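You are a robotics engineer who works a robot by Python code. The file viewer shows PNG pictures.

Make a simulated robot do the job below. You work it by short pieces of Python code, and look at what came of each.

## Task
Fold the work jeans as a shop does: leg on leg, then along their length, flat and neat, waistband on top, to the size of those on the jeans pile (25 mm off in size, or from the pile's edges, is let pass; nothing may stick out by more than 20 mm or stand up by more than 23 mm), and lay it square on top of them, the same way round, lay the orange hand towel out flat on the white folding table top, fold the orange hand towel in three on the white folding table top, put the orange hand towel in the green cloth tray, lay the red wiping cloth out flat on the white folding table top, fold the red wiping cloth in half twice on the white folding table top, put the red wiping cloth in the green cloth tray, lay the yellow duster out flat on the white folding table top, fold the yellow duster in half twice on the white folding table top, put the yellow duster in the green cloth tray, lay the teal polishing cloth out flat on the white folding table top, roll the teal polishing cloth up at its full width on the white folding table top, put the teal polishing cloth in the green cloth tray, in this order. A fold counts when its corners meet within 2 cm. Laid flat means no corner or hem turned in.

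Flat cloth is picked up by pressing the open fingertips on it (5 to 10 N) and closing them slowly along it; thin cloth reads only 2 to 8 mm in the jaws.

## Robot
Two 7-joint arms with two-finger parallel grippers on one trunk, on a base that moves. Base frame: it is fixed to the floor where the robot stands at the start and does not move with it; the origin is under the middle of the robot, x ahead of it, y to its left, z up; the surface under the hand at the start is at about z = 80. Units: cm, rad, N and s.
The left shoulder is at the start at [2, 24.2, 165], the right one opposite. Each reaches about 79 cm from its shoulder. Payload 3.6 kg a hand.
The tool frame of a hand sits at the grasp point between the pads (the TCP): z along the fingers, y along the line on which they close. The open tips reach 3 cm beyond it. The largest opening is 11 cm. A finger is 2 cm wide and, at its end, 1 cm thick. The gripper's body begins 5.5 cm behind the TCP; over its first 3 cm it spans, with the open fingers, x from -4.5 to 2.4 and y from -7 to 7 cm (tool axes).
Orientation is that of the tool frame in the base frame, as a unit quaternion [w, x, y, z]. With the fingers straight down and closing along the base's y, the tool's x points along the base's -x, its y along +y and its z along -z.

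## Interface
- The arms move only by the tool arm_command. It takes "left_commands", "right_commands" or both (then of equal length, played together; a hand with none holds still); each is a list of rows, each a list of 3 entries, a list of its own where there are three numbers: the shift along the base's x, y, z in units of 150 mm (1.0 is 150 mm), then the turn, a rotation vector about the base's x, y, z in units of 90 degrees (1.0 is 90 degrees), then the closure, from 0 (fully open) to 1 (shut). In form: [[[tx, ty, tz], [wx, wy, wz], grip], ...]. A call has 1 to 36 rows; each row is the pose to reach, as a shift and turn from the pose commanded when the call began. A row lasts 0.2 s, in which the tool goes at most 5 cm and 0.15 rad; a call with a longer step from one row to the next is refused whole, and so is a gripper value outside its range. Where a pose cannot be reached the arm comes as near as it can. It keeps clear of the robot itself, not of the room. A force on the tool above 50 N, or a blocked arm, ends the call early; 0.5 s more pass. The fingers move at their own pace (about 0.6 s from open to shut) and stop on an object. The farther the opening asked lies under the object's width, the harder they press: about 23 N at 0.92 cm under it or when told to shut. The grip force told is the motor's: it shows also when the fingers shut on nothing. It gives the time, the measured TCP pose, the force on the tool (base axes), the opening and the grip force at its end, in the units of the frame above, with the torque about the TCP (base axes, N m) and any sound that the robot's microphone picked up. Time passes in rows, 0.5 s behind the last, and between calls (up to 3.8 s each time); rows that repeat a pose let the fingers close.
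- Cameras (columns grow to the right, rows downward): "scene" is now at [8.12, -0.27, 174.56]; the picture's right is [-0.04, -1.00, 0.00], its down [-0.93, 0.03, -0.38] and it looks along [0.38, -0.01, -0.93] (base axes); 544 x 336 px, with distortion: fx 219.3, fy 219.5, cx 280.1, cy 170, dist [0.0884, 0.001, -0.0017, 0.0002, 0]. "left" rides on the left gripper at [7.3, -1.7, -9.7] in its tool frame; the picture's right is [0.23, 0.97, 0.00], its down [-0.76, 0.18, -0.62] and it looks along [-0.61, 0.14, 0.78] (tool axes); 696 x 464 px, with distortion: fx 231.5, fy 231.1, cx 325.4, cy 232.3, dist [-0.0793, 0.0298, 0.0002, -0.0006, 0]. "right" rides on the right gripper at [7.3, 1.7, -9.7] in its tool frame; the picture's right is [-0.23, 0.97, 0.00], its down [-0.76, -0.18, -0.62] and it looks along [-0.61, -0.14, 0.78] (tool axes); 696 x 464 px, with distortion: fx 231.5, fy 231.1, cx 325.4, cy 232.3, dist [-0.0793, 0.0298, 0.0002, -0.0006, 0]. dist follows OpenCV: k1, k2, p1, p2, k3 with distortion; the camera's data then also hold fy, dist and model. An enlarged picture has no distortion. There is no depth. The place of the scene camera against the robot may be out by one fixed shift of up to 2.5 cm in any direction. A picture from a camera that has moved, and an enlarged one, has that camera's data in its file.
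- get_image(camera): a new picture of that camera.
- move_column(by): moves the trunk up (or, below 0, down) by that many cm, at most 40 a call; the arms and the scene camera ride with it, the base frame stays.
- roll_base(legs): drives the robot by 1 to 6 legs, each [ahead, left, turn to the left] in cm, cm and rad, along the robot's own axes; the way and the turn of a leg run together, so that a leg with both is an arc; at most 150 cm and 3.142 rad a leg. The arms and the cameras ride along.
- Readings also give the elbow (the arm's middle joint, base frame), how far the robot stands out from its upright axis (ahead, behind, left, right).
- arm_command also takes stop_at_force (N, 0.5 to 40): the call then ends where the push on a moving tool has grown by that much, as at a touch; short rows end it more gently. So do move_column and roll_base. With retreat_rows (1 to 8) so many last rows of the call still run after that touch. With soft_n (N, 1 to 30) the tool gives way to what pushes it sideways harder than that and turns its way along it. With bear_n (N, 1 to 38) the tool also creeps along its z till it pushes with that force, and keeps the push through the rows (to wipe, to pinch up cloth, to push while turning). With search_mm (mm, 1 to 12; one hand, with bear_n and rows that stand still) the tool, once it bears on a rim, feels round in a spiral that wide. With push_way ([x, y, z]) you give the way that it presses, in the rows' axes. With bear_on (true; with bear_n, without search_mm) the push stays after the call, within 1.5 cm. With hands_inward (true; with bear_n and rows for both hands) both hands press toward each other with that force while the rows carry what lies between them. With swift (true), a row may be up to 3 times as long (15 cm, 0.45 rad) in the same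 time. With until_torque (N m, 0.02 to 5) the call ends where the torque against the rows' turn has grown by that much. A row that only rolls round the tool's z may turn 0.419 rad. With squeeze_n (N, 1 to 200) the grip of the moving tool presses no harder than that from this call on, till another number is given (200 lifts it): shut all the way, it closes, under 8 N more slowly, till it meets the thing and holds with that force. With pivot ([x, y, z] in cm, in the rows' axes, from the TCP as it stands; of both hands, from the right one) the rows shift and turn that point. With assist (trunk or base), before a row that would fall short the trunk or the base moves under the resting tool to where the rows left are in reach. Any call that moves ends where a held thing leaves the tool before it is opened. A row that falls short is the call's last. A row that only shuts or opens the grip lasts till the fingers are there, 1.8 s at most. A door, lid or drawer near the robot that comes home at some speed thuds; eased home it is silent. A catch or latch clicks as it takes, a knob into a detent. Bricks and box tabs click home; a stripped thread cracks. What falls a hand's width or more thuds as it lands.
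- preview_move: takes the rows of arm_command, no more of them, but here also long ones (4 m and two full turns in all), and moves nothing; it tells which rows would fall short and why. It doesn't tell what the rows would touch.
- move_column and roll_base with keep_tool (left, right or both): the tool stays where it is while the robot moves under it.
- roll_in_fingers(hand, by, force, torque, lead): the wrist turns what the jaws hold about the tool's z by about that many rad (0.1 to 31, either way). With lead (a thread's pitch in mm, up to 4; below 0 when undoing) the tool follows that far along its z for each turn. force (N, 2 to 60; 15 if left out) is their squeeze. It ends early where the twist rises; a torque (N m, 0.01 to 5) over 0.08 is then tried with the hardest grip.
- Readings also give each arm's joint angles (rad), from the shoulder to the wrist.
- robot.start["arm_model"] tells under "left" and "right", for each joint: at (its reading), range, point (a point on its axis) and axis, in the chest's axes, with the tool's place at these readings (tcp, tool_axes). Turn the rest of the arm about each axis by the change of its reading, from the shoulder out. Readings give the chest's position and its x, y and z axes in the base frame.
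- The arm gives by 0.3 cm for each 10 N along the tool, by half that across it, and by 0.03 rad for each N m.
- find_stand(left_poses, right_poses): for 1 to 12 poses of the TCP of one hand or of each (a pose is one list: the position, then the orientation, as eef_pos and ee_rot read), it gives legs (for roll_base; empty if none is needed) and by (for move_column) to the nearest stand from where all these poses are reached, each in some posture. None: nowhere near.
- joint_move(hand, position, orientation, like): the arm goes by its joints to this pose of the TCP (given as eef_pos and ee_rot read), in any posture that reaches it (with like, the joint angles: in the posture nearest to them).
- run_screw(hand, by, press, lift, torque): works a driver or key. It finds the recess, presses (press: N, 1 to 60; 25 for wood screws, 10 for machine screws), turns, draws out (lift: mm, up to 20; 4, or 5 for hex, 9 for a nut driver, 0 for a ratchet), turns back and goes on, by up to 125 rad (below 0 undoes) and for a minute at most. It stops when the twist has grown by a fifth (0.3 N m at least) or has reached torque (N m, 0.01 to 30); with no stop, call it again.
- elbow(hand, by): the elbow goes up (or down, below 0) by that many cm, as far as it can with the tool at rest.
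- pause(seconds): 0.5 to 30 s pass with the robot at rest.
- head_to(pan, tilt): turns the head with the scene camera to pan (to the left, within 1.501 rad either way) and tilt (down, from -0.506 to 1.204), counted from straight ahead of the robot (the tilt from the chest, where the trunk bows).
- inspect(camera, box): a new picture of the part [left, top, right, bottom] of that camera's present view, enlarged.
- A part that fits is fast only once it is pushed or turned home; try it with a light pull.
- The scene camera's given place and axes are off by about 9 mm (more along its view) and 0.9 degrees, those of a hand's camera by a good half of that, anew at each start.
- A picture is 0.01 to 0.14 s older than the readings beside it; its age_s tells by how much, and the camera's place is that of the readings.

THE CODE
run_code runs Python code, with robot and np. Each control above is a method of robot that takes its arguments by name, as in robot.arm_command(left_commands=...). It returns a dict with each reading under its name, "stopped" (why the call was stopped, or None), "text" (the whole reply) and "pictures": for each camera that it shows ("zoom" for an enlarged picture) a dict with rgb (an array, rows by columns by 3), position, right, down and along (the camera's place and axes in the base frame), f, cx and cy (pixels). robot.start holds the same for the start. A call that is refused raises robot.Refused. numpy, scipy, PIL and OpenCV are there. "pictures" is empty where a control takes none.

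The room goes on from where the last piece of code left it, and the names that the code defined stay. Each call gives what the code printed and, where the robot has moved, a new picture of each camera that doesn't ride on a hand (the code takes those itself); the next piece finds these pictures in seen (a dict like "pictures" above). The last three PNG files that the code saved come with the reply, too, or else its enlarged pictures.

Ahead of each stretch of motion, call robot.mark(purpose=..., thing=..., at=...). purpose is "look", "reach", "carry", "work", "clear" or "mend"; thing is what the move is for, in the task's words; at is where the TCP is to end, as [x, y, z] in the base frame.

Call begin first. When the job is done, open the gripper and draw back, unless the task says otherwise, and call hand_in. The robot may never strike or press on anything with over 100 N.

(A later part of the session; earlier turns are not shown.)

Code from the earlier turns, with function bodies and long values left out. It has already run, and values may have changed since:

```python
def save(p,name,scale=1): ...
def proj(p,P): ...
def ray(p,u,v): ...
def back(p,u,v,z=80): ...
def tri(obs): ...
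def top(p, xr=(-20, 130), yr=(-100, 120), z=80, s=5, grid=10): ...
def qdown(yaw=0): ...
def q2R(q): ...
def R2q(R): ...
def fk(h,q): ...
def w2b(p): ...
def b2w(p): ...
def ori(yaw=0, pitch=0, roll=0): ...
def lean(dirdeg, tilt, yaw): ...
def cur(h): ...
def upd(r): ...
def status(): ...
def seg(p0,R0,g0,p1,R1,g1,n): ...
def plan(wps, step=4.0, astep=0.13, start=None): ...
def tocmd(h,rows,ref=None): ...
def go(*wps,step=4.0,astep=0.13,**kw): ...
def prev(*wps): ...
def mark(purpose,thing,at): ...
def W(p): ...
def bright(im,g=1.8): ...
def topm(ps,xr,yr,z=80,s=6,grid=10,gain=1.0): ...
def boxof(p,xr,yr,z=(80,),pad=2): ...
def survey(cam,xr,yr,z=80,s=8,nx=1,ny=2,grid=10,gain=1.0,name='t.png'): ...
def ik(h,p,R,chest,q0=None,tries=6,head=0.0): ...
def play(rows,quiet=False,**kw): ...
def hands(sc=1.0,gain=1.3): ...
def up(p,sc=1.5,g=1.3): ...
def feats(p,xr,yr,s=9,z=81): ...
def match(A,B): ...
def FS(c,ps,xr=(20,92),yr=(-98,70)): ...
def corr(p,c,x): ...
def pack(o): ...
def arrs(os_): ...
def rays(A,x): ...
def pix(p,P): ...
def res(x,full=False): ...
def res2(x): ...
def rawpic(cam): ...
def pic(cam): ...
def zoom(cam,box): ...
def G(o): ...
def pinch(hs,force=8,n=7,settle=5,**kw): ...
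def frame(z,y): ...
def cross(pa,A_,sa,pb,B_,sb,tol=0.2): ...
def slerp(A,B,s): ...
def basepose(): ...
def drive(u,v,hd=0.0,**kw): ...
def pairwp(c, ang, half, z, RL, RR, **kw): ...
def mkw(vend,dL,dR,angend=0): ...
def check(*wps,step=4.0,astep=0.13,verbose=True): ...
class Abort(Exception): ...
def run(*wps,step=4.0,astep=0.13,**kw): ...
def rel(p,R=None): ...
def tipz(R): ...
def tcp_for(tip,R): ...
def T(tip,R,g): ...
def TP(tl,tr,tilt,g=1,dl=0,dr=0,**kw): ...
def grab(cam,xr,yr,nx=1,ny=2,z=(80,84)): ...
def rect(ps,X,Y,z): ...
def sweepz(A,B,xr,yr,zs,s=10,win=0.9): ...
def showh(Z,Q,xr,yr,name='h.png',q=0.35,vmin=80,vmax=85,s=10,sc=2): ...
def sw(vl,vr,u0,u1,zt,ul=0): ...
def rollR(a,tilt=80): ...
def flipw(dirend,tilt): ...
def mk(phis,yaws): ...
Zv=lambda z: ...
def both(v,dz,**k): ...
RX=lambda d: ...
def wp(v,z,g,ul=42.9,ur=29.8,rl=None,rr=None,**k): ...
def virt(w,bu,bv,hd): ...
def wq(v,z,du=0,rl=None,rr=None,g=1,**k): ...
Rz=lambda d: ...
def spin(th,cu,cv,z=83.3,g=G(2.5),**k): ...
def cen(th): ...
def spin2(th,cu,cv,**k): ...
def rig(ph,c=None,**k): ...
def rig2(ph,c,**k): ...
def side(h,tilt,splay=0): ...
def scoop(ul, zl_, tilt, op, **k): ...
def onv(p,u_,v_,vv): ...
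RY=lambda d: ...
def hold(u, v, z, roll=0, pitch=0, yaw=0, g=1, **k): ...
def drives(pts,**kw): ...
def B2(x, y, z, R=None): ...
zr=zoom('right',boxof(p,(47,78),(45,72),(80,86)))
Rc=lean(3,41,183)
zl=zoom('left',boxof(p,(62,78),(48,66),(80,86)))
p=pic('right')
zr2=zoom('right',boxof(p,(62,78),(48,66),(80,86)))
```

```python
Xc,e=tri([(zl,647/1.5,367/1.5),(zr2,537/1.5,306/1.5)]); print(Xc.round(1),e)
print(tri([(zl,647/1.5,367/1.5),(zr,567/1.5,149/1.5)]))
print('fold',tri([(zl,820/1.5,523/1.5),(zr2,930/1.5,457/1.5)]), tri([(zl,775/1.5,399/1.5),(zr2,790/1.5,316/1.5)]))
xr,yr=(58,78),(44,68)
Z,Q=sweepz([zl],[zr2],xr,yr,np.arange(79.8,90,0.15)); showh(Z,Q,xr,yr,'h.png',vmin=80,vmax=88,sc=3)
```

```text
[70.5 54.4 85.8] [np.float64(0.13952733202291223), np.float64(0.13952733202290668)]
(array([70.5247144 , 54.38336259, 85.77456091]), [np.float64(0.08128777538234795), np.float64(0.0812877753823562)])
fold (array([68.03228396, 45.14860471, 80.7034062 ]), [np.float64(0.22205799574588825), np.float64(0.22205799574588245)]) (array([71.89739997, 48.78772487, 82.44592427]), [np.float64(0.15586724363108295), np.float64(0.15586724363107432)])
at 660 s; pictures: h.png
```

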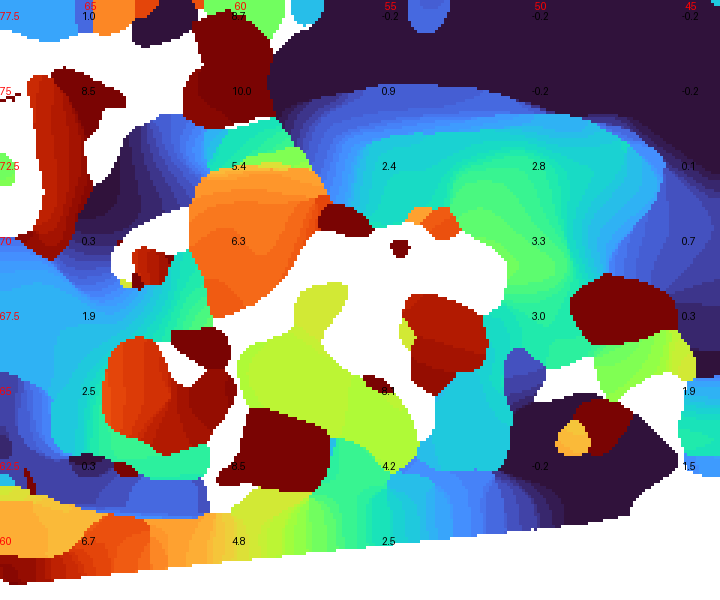

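```python
run(dict(left=T((68.6,55,87.3),Rc,G(6.5)),step=2.5),dict(left=T((69.8,54.9,84.0),Rc,G(6.5)),step=1.7),dict(left=(None,None,1),n=4),dict(left=(),n=1))
p=pic('left'); zl=zoom('left',[220,120,450,290]); up(zl,1.2,1.2).save('c.png')
```

```text
> stops so far: 1
left p [67.8 54.7 86.3] z [ 0.66  0.04 -0.75] y [ 0.05 -1.   -0.01] F [ 0.4 -0.9  0.7] open 0.49 gf 21.5 q [ 0.98  0.27 -0.73  0.84  0.7  -0.95 -2.52] elb [ 27.  58. 105.]
right p [ 44.9  18.1 103.1] z [ 0.61  0.11 -0.78] y [ 0.17 -0.99 -0.  ] F [-1.1 -1.  -0.1] open 5.02 gf 0.1 q [ 0.5   0.01 -0.48  2.28  1.04 -2.67 -1.65] elb [21.  4. 95.]
base [-0.9 25.2] 0.089 chest [  3.2  25.2 123.1] stands [73.9, 32.8, 38.2, 30.4] t 668.6 stopped None
at 669 s; pictures: scene, c.png
```

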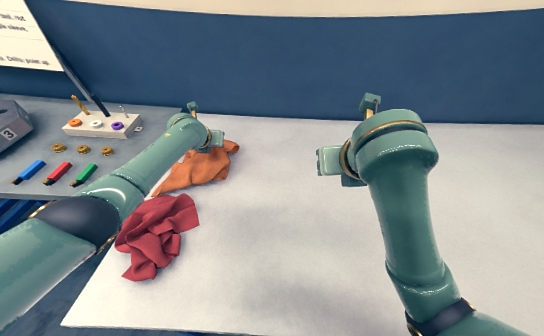

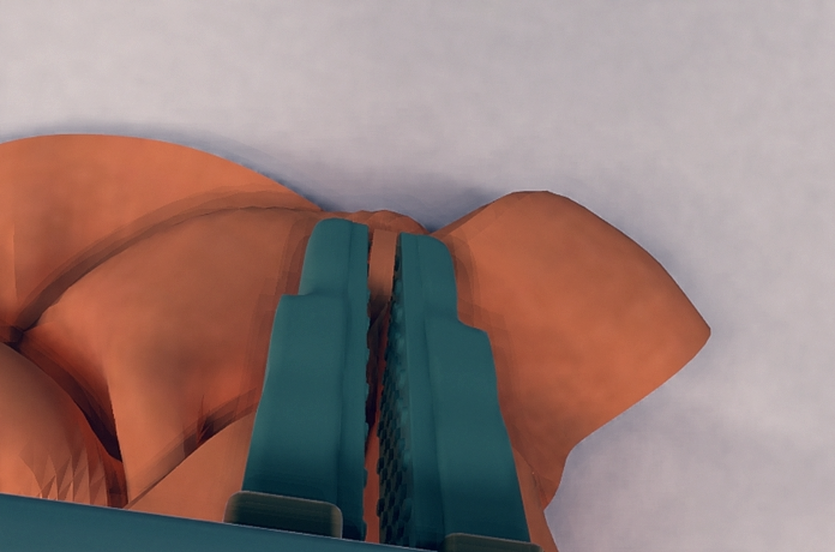

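```python
mark('carry','orange hand towel (hang from one corner)',(52,32,140))
Rh=lean(-10,55,170)
run(dict(left=T((68,52,96),Rc,1),right=((44,8,103),lean(10,38,190),G(5)),step=3.5),dict(left=T((58,38,113),Rh,1),right=((42,-2,100),lean(20,42,200),G(5)),step=4),quiet=True)
r=upd(robot.move_column(by=28)); status()
p=pic('scene'); zs=zoom('scene',boxof(p,(45,70),(22,52),(80,142))); up(zs,2,1.2).save('a.png')
a,b=hands()
```

```text
> stops so far: 1
left p [ 55.6  38.5 142.5] z [ 0.81 -0.14 -0.58] y [-0.18 -0.98  0.  ] F [ 0.4  0.1 -0.7] open 0.41 gf 20.7 q [ 1.21  0.46 -1.01  1.8   1.08 -1.63 -1.83] elb [ 25.  63. 142.]
right p [ 42.2  -2.2 127.9] z [ 0.63  0.23 -0.74] y [ 0.34 -0.94  0.  ] F [ 0.1 -0.3  0.3] open 5.02 gf 0.1 q [ 0.19  1.25 -0.39  2.33  1.12 -1.23 -2.12] elb [ 11. -28. 141.]
base [-0.9 25.2] 0.089 chest [ -0.7  24.9 150.8] stands [60.7, 32.8, 43.1, 61.1] t 675.2 stopped None
at 677 s; pictures: scene, a.png, hands.png
```

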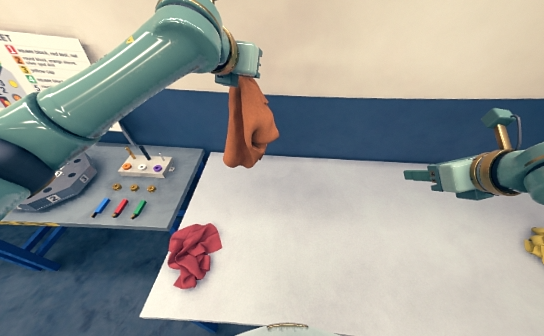

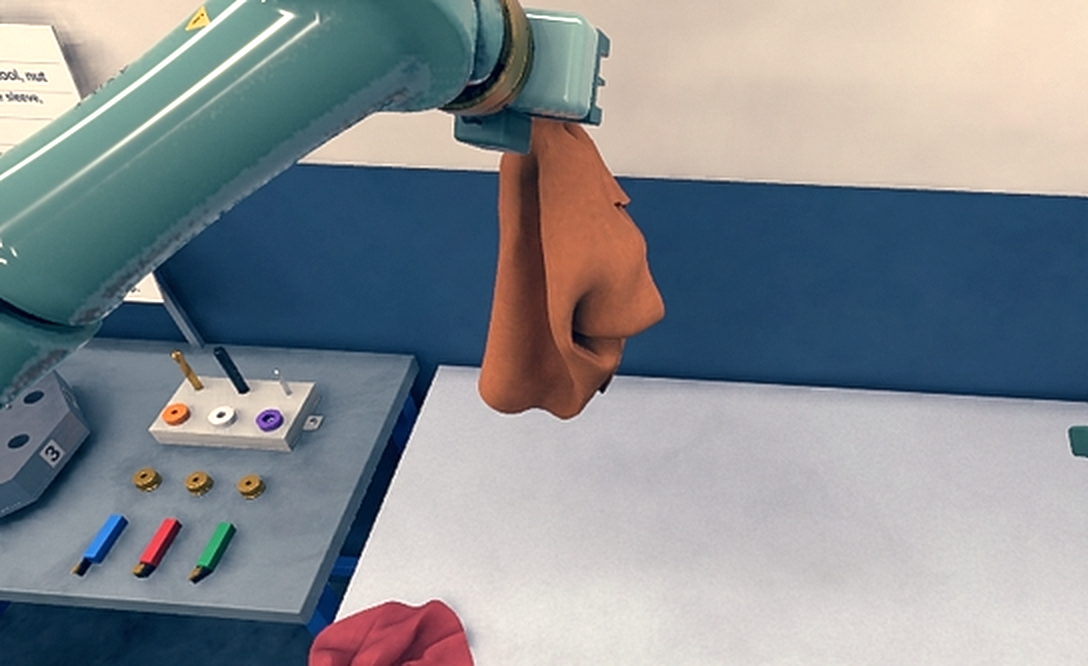

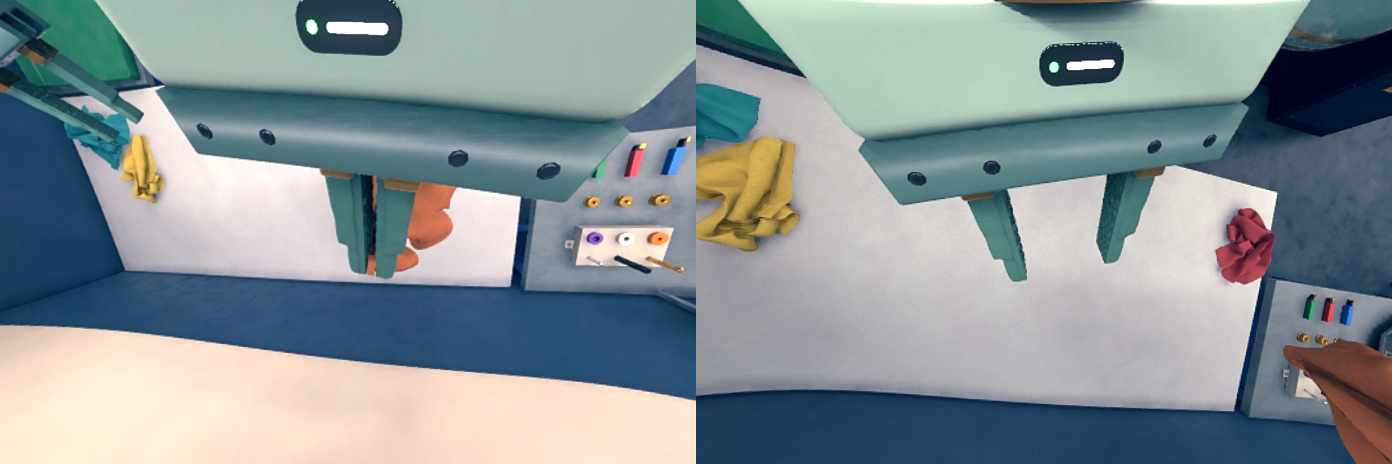

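```python
zs=zoom('scene',[205,65,300,175]); up(zs,2,1.2).save('a.png')
zl=zoom('left',[250,160,400,300]); up(zl,1.3,1.2).save('c.png')
zr=zoom('right',[0,0,160,140]); up(zr,1.3,1.4).save('b.png')
```

```text
at 678 s; pictures: a.png, c.png, b.png
```

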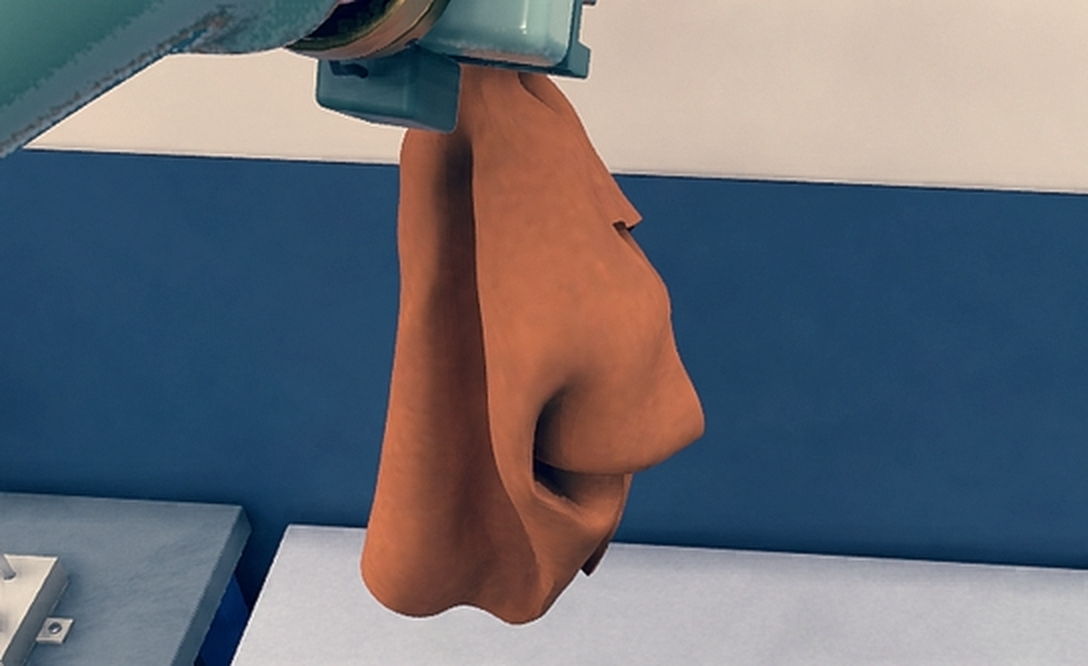

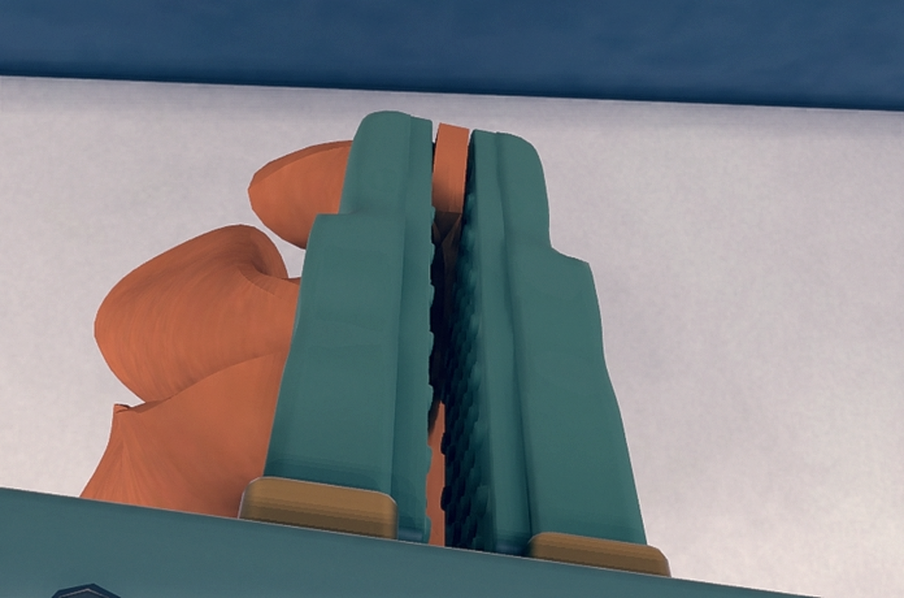

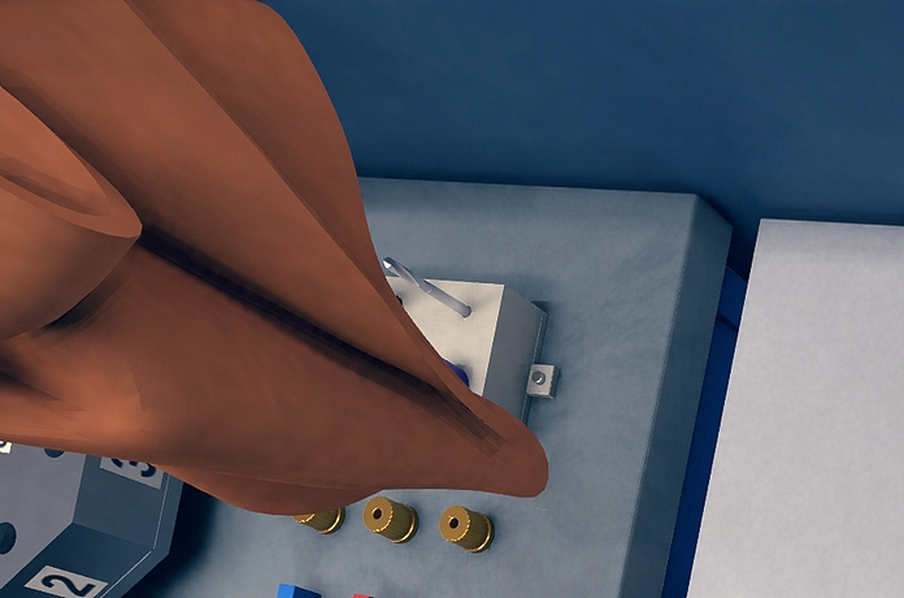

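```python
mark('reach','orange hand towel (second corner)',(53,20,133))
Rs=lean(72,84,252)
run(dict(right=((52,17,133),Rs,G(5)),step=4,astep=0.14))
zr=zoom('right',[200,0,520,230]); up(zr,1.5,1.3).save('b.png')
zs=zoom('scene',[205,65,300,175]); up(zs,2,1.2).save('a.png')
```

```text
> stops so far: 1
left p [ 55.6  38.5 142.6] z [ 0.81 -0.14 -0.57] y [-0.18 -0.98  0.  ] F [ 0.4 -0.7 -1.1] open 0.41 gf 20.6 q [ 1.21  0.47 -1.02  1.8   1.07 -1.62 -1.83] elb [ 26.  63. 142.]
right p [ 52.   17.2 133.2] z [ 0.31  0.95 -0.11] y [ 0.95 -0.31  0.  ] F [ 0.5  1.1 -0.1] open 5.02 gf 0.0 q [ 1.37  0.88 -1.8   1.62  0.28  0.53 -2.37] elb [ 27. -19. 146.]
base [-0.9 25.2] 0.089 chest [ -0.7  25.  151.2] stands [60.6, 32.8, 43.2, 53.7] t 682.4 stopped None
at 683 s; pictures: scene, b.png, a.png
```

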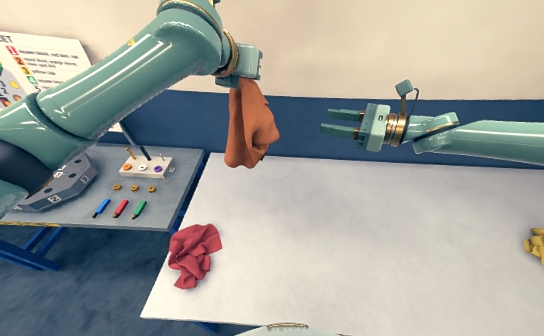

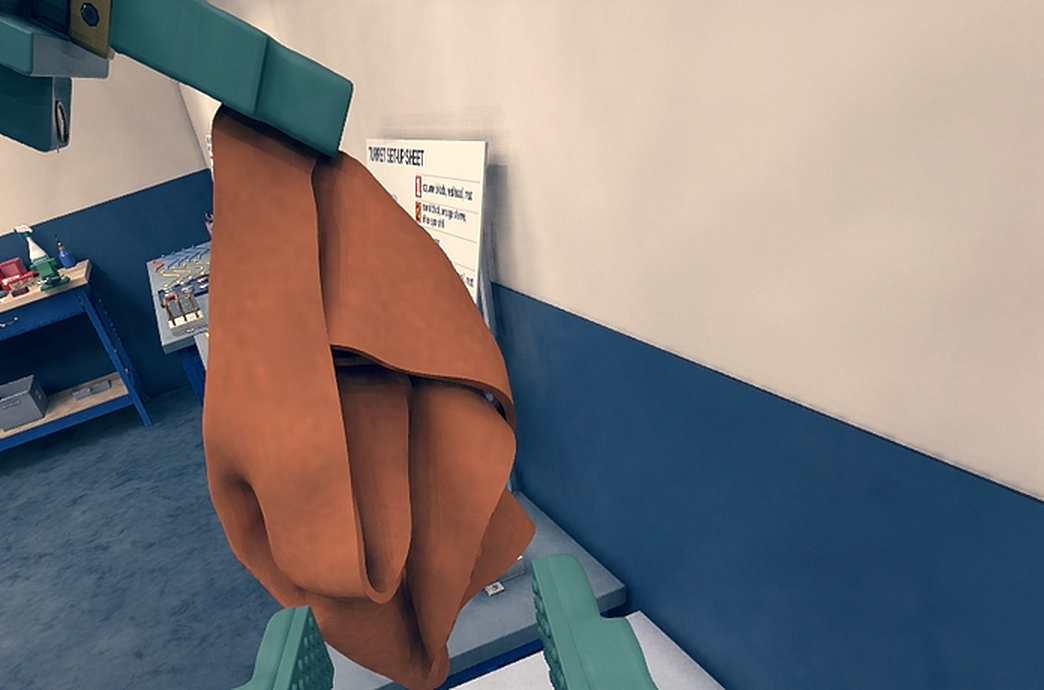

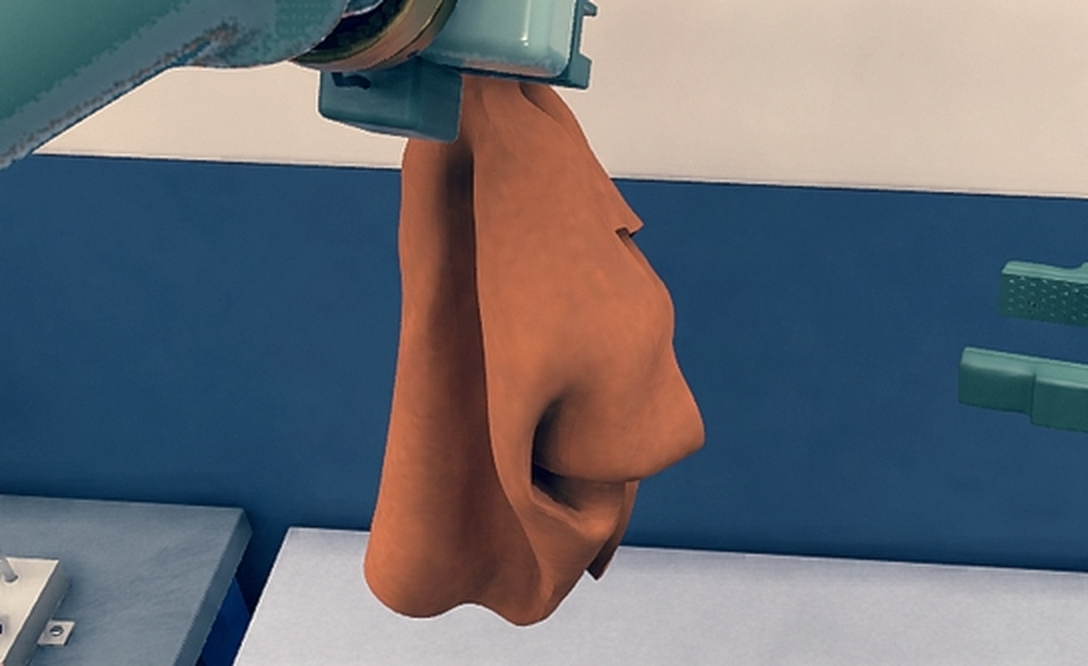

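```python
status()
ps=pic('scene'); pr=pic('right'); pl=pic('left')
up(ps,2,1.2).save('a.png'); up(pr,1.6,1.3).save('b.png'); up(pl,1.6,1.3).save('c.png')
```

```text
left p [ 55.6  38.5 142.6] z [ 0.81 -0.14 -0.57] y [-0.18 -0.98  0.  ] F [ 0.4 -0.7 -1.1] open 0.41 gf 20.6 q [ 1.21  0.47 -1.02  1.8   1.07 -1.62 -1.83] elb [ 26.  63. 142.]
right p [ 52.   17.2 133.2] z [ 0.31  0.95 -0.11] y [ 0.95 -0.31  0.  ] F [ 0.5  1.1 -0.1] open 5.02 gf 0.0 q [ 1.37  0.88 -1.8   1.62  0.28  0.53 -2.37] elb [ 27. -19. 146.]
base [-0.9 25.2] 0.089 chest [ -0.7  25.  151.2] stands [60.6, 32.8, 43.2, 53.7] t 682.4 stopped None
at 684 s; pictures: a.png, b.png, c.png
```

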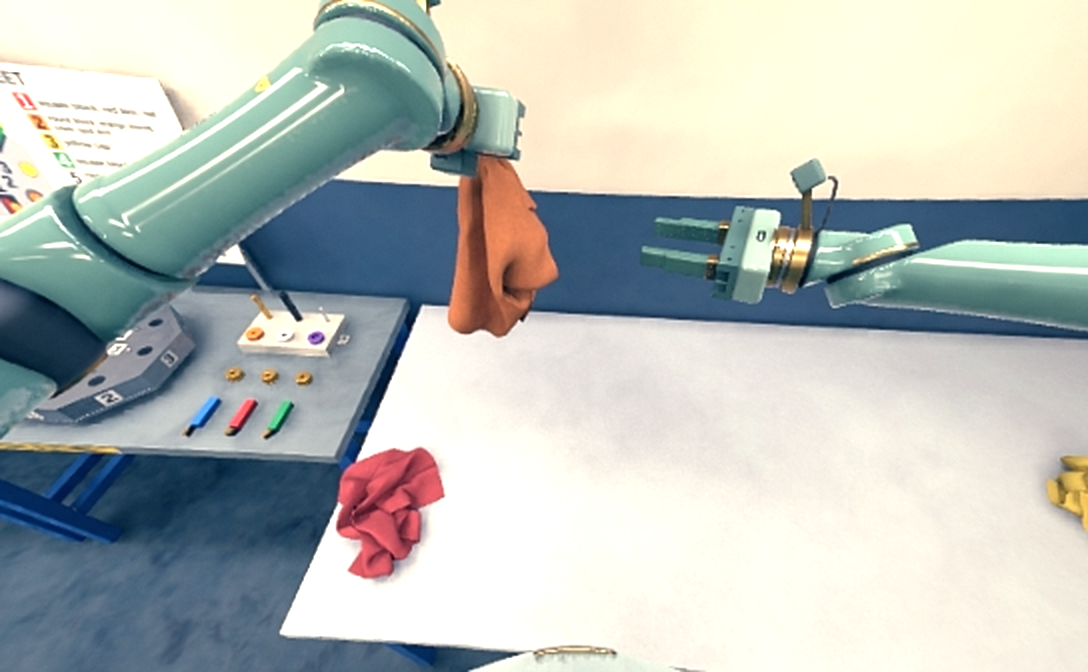

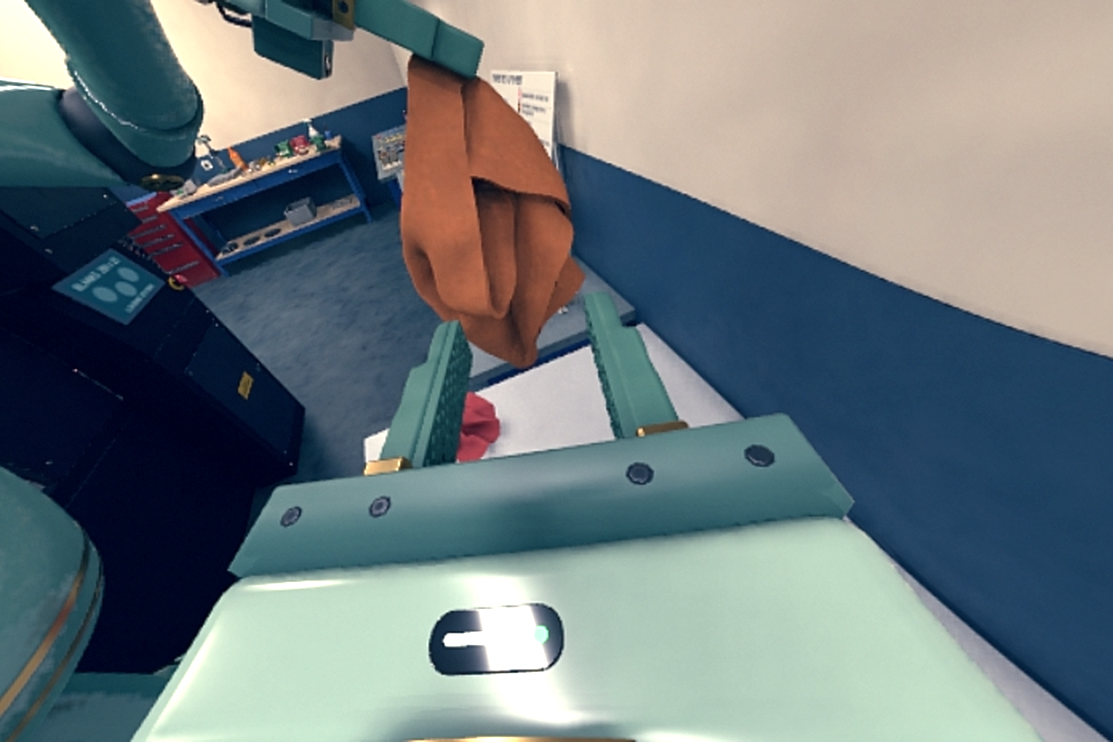

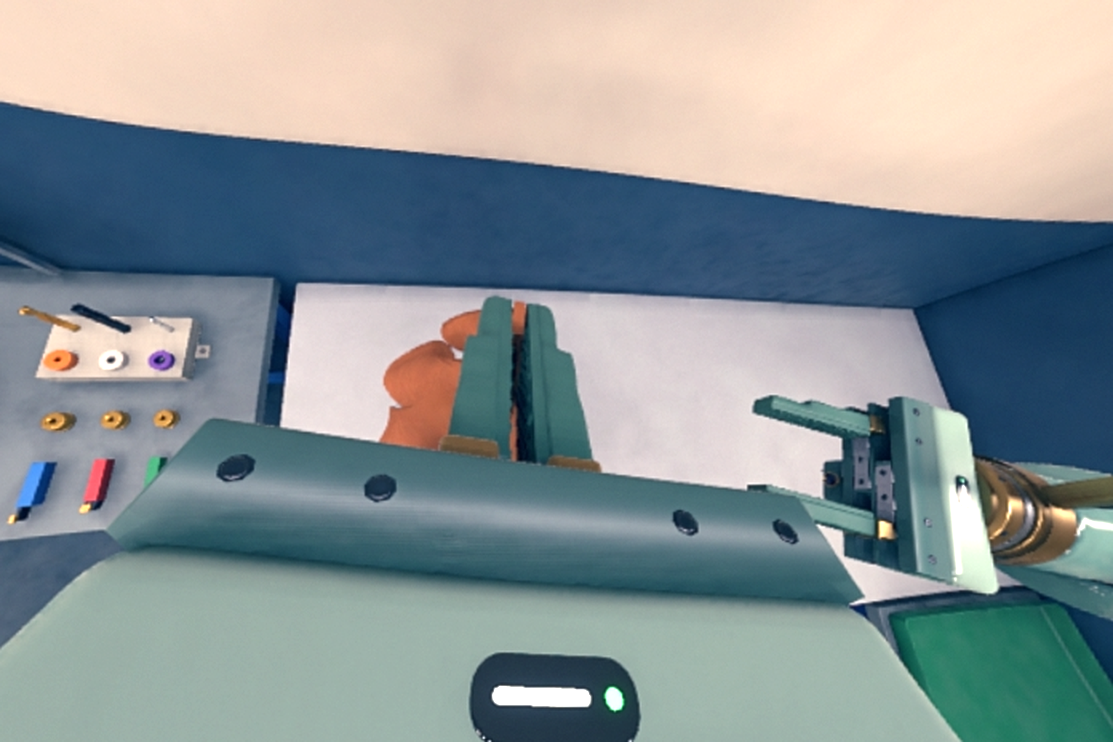

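```python
zr=zoom('right',[225,15,405,245]); zs=zoom('scene',[205,65,305,180]); zl=zoom('left',[220,160,380,300])
for z,n in ((zr,'a.png'),(zs,'b.png'),(zl,'c.png')):
    print(z['rgb'].shape)
    up(z,2 if z['rgb'].shape[0]<600 else 1.3,1.5).save(n)
```

```text
(460, 696, 3)
(333, 544, 3)
(460, 696, 3)
at 684 s; pictures: a.png, b.png, c.png
```

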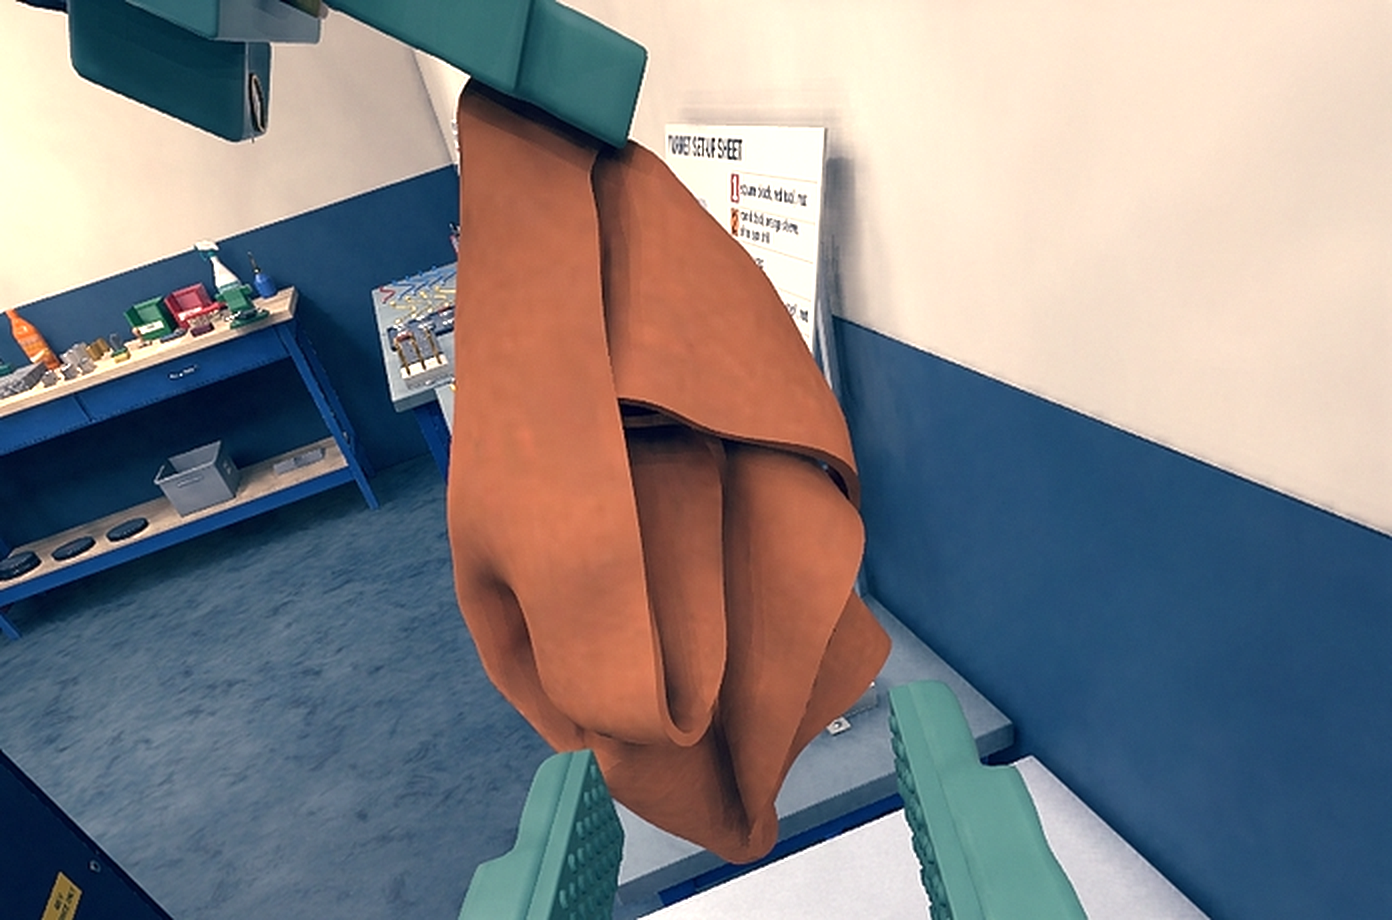

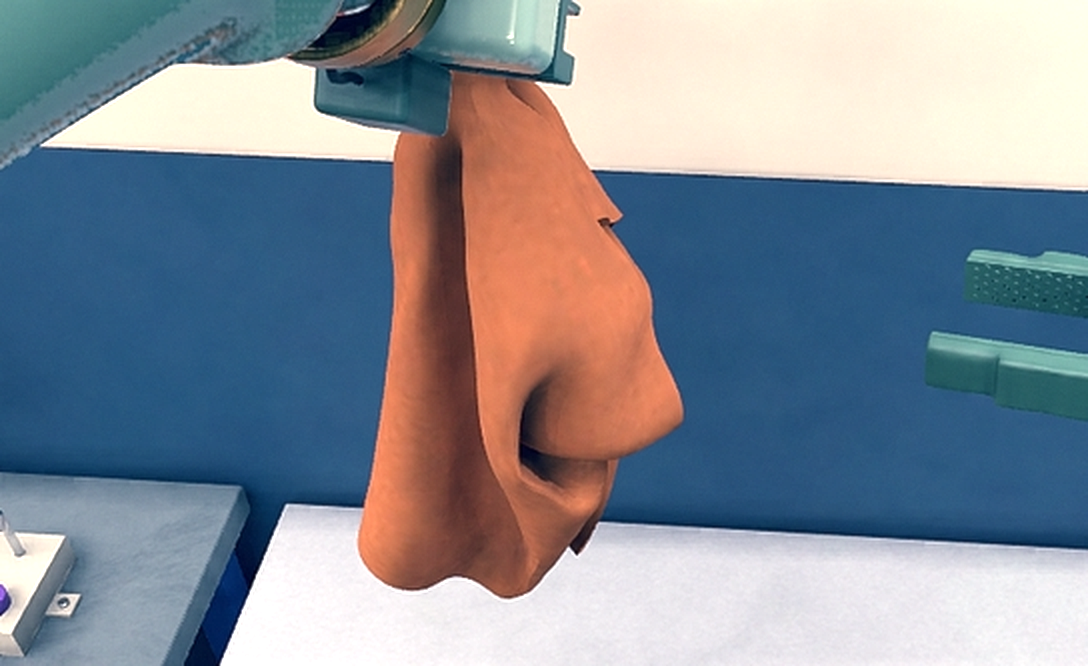

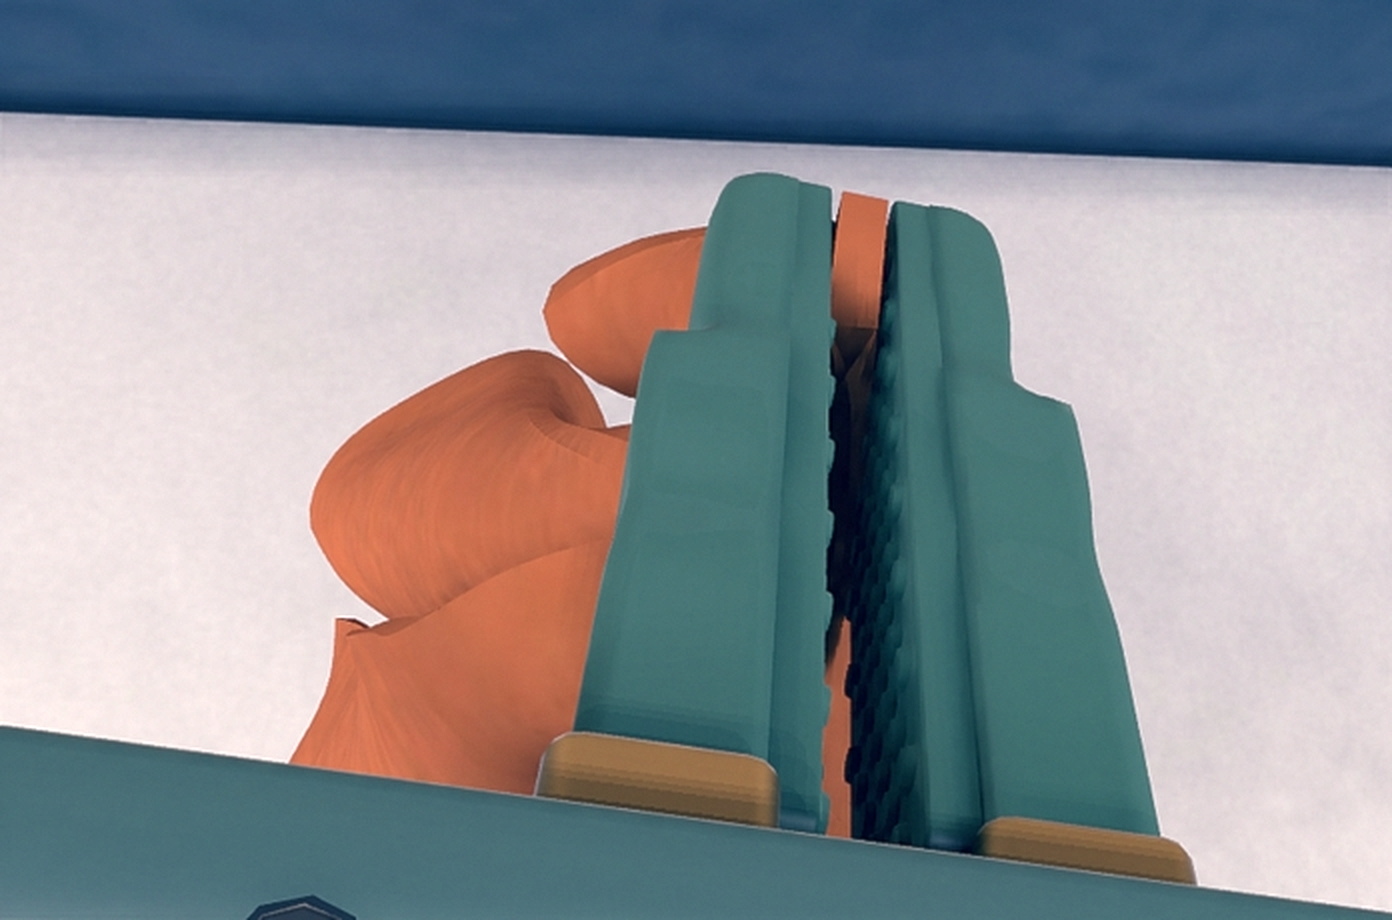

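```python
import inspect as _i
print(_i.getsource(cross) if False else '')
A={'tipR':(890,650),'bot':(750,860),'U':(685,743),'hoodL':(620,400),'hoodR':(858,490),'hemtop':(597,160)}
B={'tip':(580,552),'botL':(400,588),'botM':(510,597),'bulge':(682,415),'hoodtip':(622,215),'b2':(603,500)}
try:
    cross(zr,A,2,zs,B,2,1.5)
except Exception as e: print(e)
L={'tipL':(345,622),'lobe1':(545,310),'lobe2':(312,510)}
cross(zr,A,2,zl,L,2,1.5)
cross(zs,B,2,zl,L,2,1.5)
z2=zoom('right',[320,150,385,235]); z3=zoom('scene',[255,135,300,180])
up(z2,1.8,1.6).save('a.png'); up(z3,2,1.5).save('b.png')
```

```text
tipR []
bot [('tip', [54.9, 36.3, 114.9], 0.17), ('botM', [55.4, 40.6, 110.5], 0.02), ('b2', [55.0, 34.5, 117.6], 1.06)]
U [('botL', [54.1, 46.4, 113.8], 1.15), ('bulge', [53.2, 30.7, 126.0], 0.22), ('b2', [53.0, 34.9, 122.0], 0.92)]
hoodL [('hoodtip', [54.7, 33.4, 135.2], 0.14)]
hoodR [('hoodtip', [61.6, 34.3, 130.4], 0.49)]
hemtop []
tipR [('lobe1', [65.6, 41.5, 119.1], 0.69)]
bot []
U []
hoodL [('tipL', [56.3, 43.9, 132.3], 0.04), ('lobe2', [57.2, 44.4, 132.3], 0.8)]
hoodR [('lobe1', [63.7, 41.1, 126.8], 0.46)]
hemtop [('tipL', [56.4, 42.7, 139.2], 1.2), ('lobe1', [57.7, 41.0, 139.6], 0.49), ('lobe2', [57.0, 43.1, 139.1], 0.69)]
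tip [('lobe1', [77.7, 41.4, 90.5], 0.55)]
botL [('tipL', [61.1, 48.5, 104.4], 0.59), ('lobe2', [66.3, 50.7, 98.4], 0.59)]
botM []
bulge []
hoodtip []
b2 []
at 684 s; pictures: a.png, b.png
```

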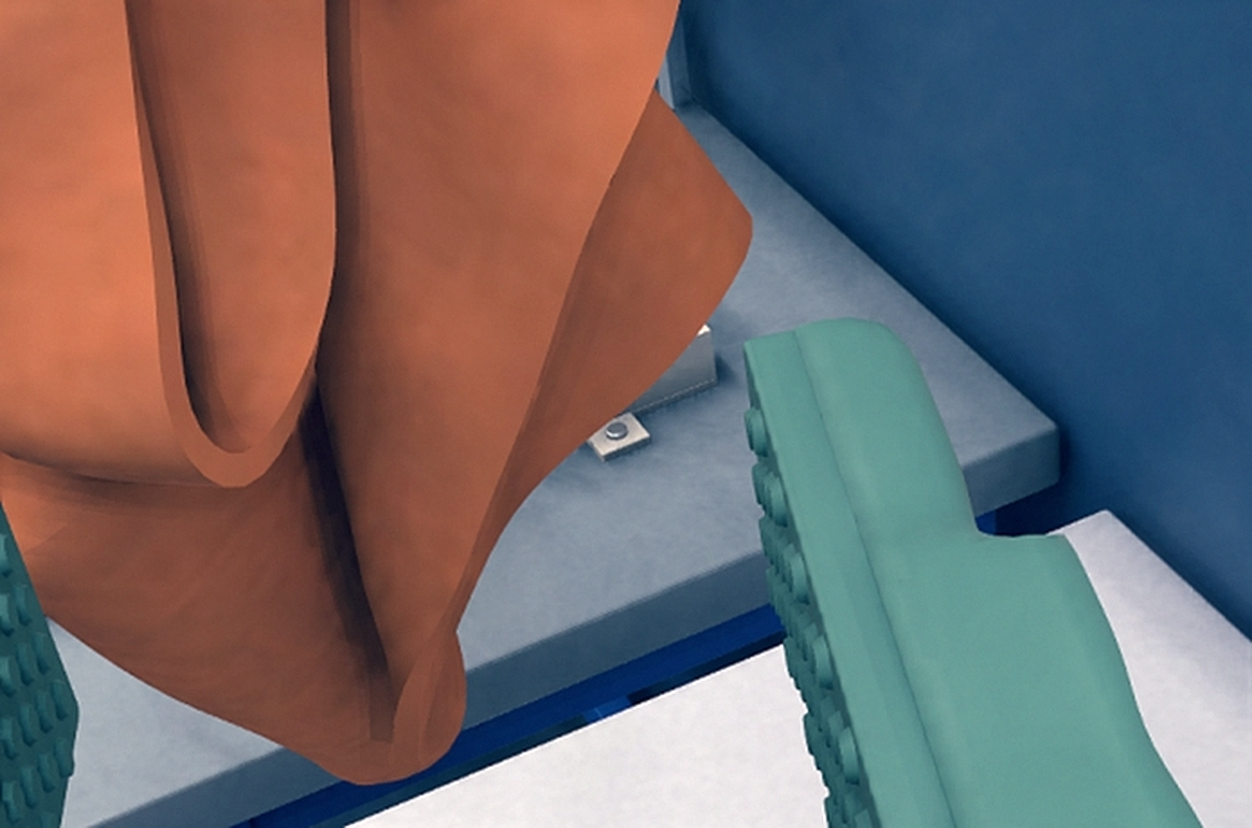

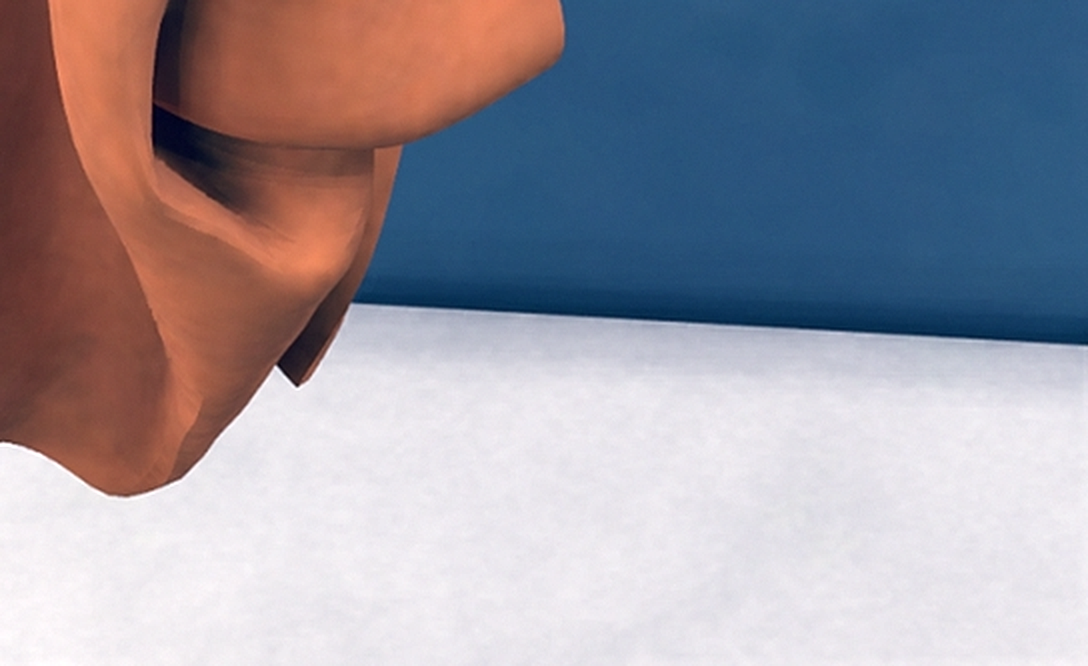

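```python
for xy in [(455,630),(470,585),(400,700),(440,760),(500,520)]:
    print(xy, tri([(z2,xy[0]/1.8,xy[1]/1.8),(z3,298/2,385/2)]))
print('knob',[tri([(z2,x/1.8,y/1.8),(z3,330/2,270/2)]) for x,y in [(235,485),(100,520),(20,555)]])
print('bot',tri([(z2,370/1.8,785/1.8),(z3,125/2,495/2)]))
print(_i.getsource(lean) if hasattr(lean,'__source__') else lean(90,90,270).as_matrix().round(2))
for p in [(56.5,26,117)]:
    for R in [lean(72,84,252),lean(90,80,270),lean(80,70,260),lean(70,70,250)]:
        print(check(dict(right=(p,R,G(4)))))
```

```text
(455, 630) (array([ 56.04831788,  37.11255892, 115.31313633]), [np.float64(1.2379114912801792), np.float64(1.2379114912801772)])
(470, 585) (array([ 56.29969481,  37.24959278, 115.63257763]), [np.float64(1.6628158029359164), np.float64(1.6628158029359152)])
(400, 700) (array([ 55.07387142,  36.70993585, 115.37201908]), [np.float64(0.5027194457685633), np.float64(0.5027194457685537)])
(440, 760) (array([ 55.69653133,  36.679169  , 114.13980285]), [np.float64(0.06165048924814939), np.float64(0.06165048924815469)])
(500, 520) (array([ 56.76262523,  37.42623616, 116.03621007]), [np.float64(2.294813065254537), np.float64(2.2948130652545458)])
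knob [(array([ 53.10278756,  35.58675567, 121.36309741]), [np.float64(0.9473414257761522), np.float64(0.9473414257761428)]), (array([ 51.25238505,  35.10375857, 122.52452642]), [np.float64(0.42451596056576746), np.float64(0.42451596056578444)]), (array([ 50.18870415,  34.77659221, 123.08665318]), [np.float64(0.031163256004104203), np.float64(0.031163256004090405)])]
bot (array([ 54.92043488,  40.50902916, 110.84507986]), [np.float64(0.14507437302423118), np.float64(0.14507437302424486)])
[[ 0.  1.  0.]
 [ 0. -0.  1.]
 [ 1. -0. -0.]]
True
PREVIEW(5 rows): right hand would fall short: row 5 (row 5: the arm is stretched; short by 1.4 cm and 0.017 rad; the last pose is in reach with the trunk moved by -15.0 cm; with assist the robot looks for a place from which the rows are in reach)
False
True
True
at 684 s; pictures: scene
```

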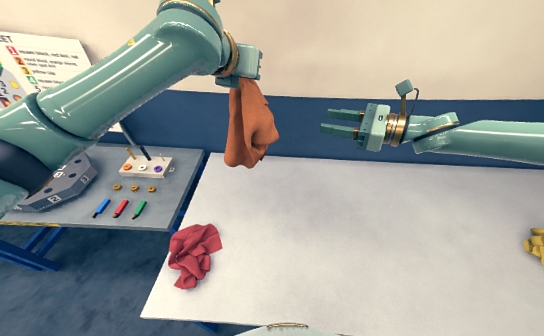

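```python
P=np.array([55.5,36.6,114.8]); zz=Rs.as_matrix()[:,2]
mark('reach','orange hand towel',P)
run(dict(right=(P-11*zz,Rs,G(4))))
zr=zoom('right',[250,110,400,270]); z3=zoom('scene',[245,125,310,185])
up(zr,2,1.7).save('a.png'); up(z3,2,1.5).save('b.png')
```

```text
> stops so far: 1
left p [ 55.6  38.4 142.5] z [ 0.81 -0.14 -0.57] y [-0.18 -0.98  0.  ] F [ 0.4  0.1 -0.1] open 0.41 gf 20.3 q [ 1.21  0.47 -1.02  1.8   1.08 -1.62 -1.83] elb [ 26.  64. 142.]
right p [ 52.3  26.2 116. ] z [ 0.31  0.95 -0.11] y [ 0.95 -0.31  0.  ] F [ 0.3 -0.1  0.5] open 4.02 gf 0.0 q [ 0.97  0.45 -1.66  1.07  0.22  0.69 -2.65] elb [ 28.  -8. 134.]
base [-0.9 25.2] 0.089 chest [ -0.6  24.9 151.1] stands [60.7, 32.8, 43.3, 42.0] t 686.0 stopped None
at 686 s; pictures: scene, a.png, b.png
```

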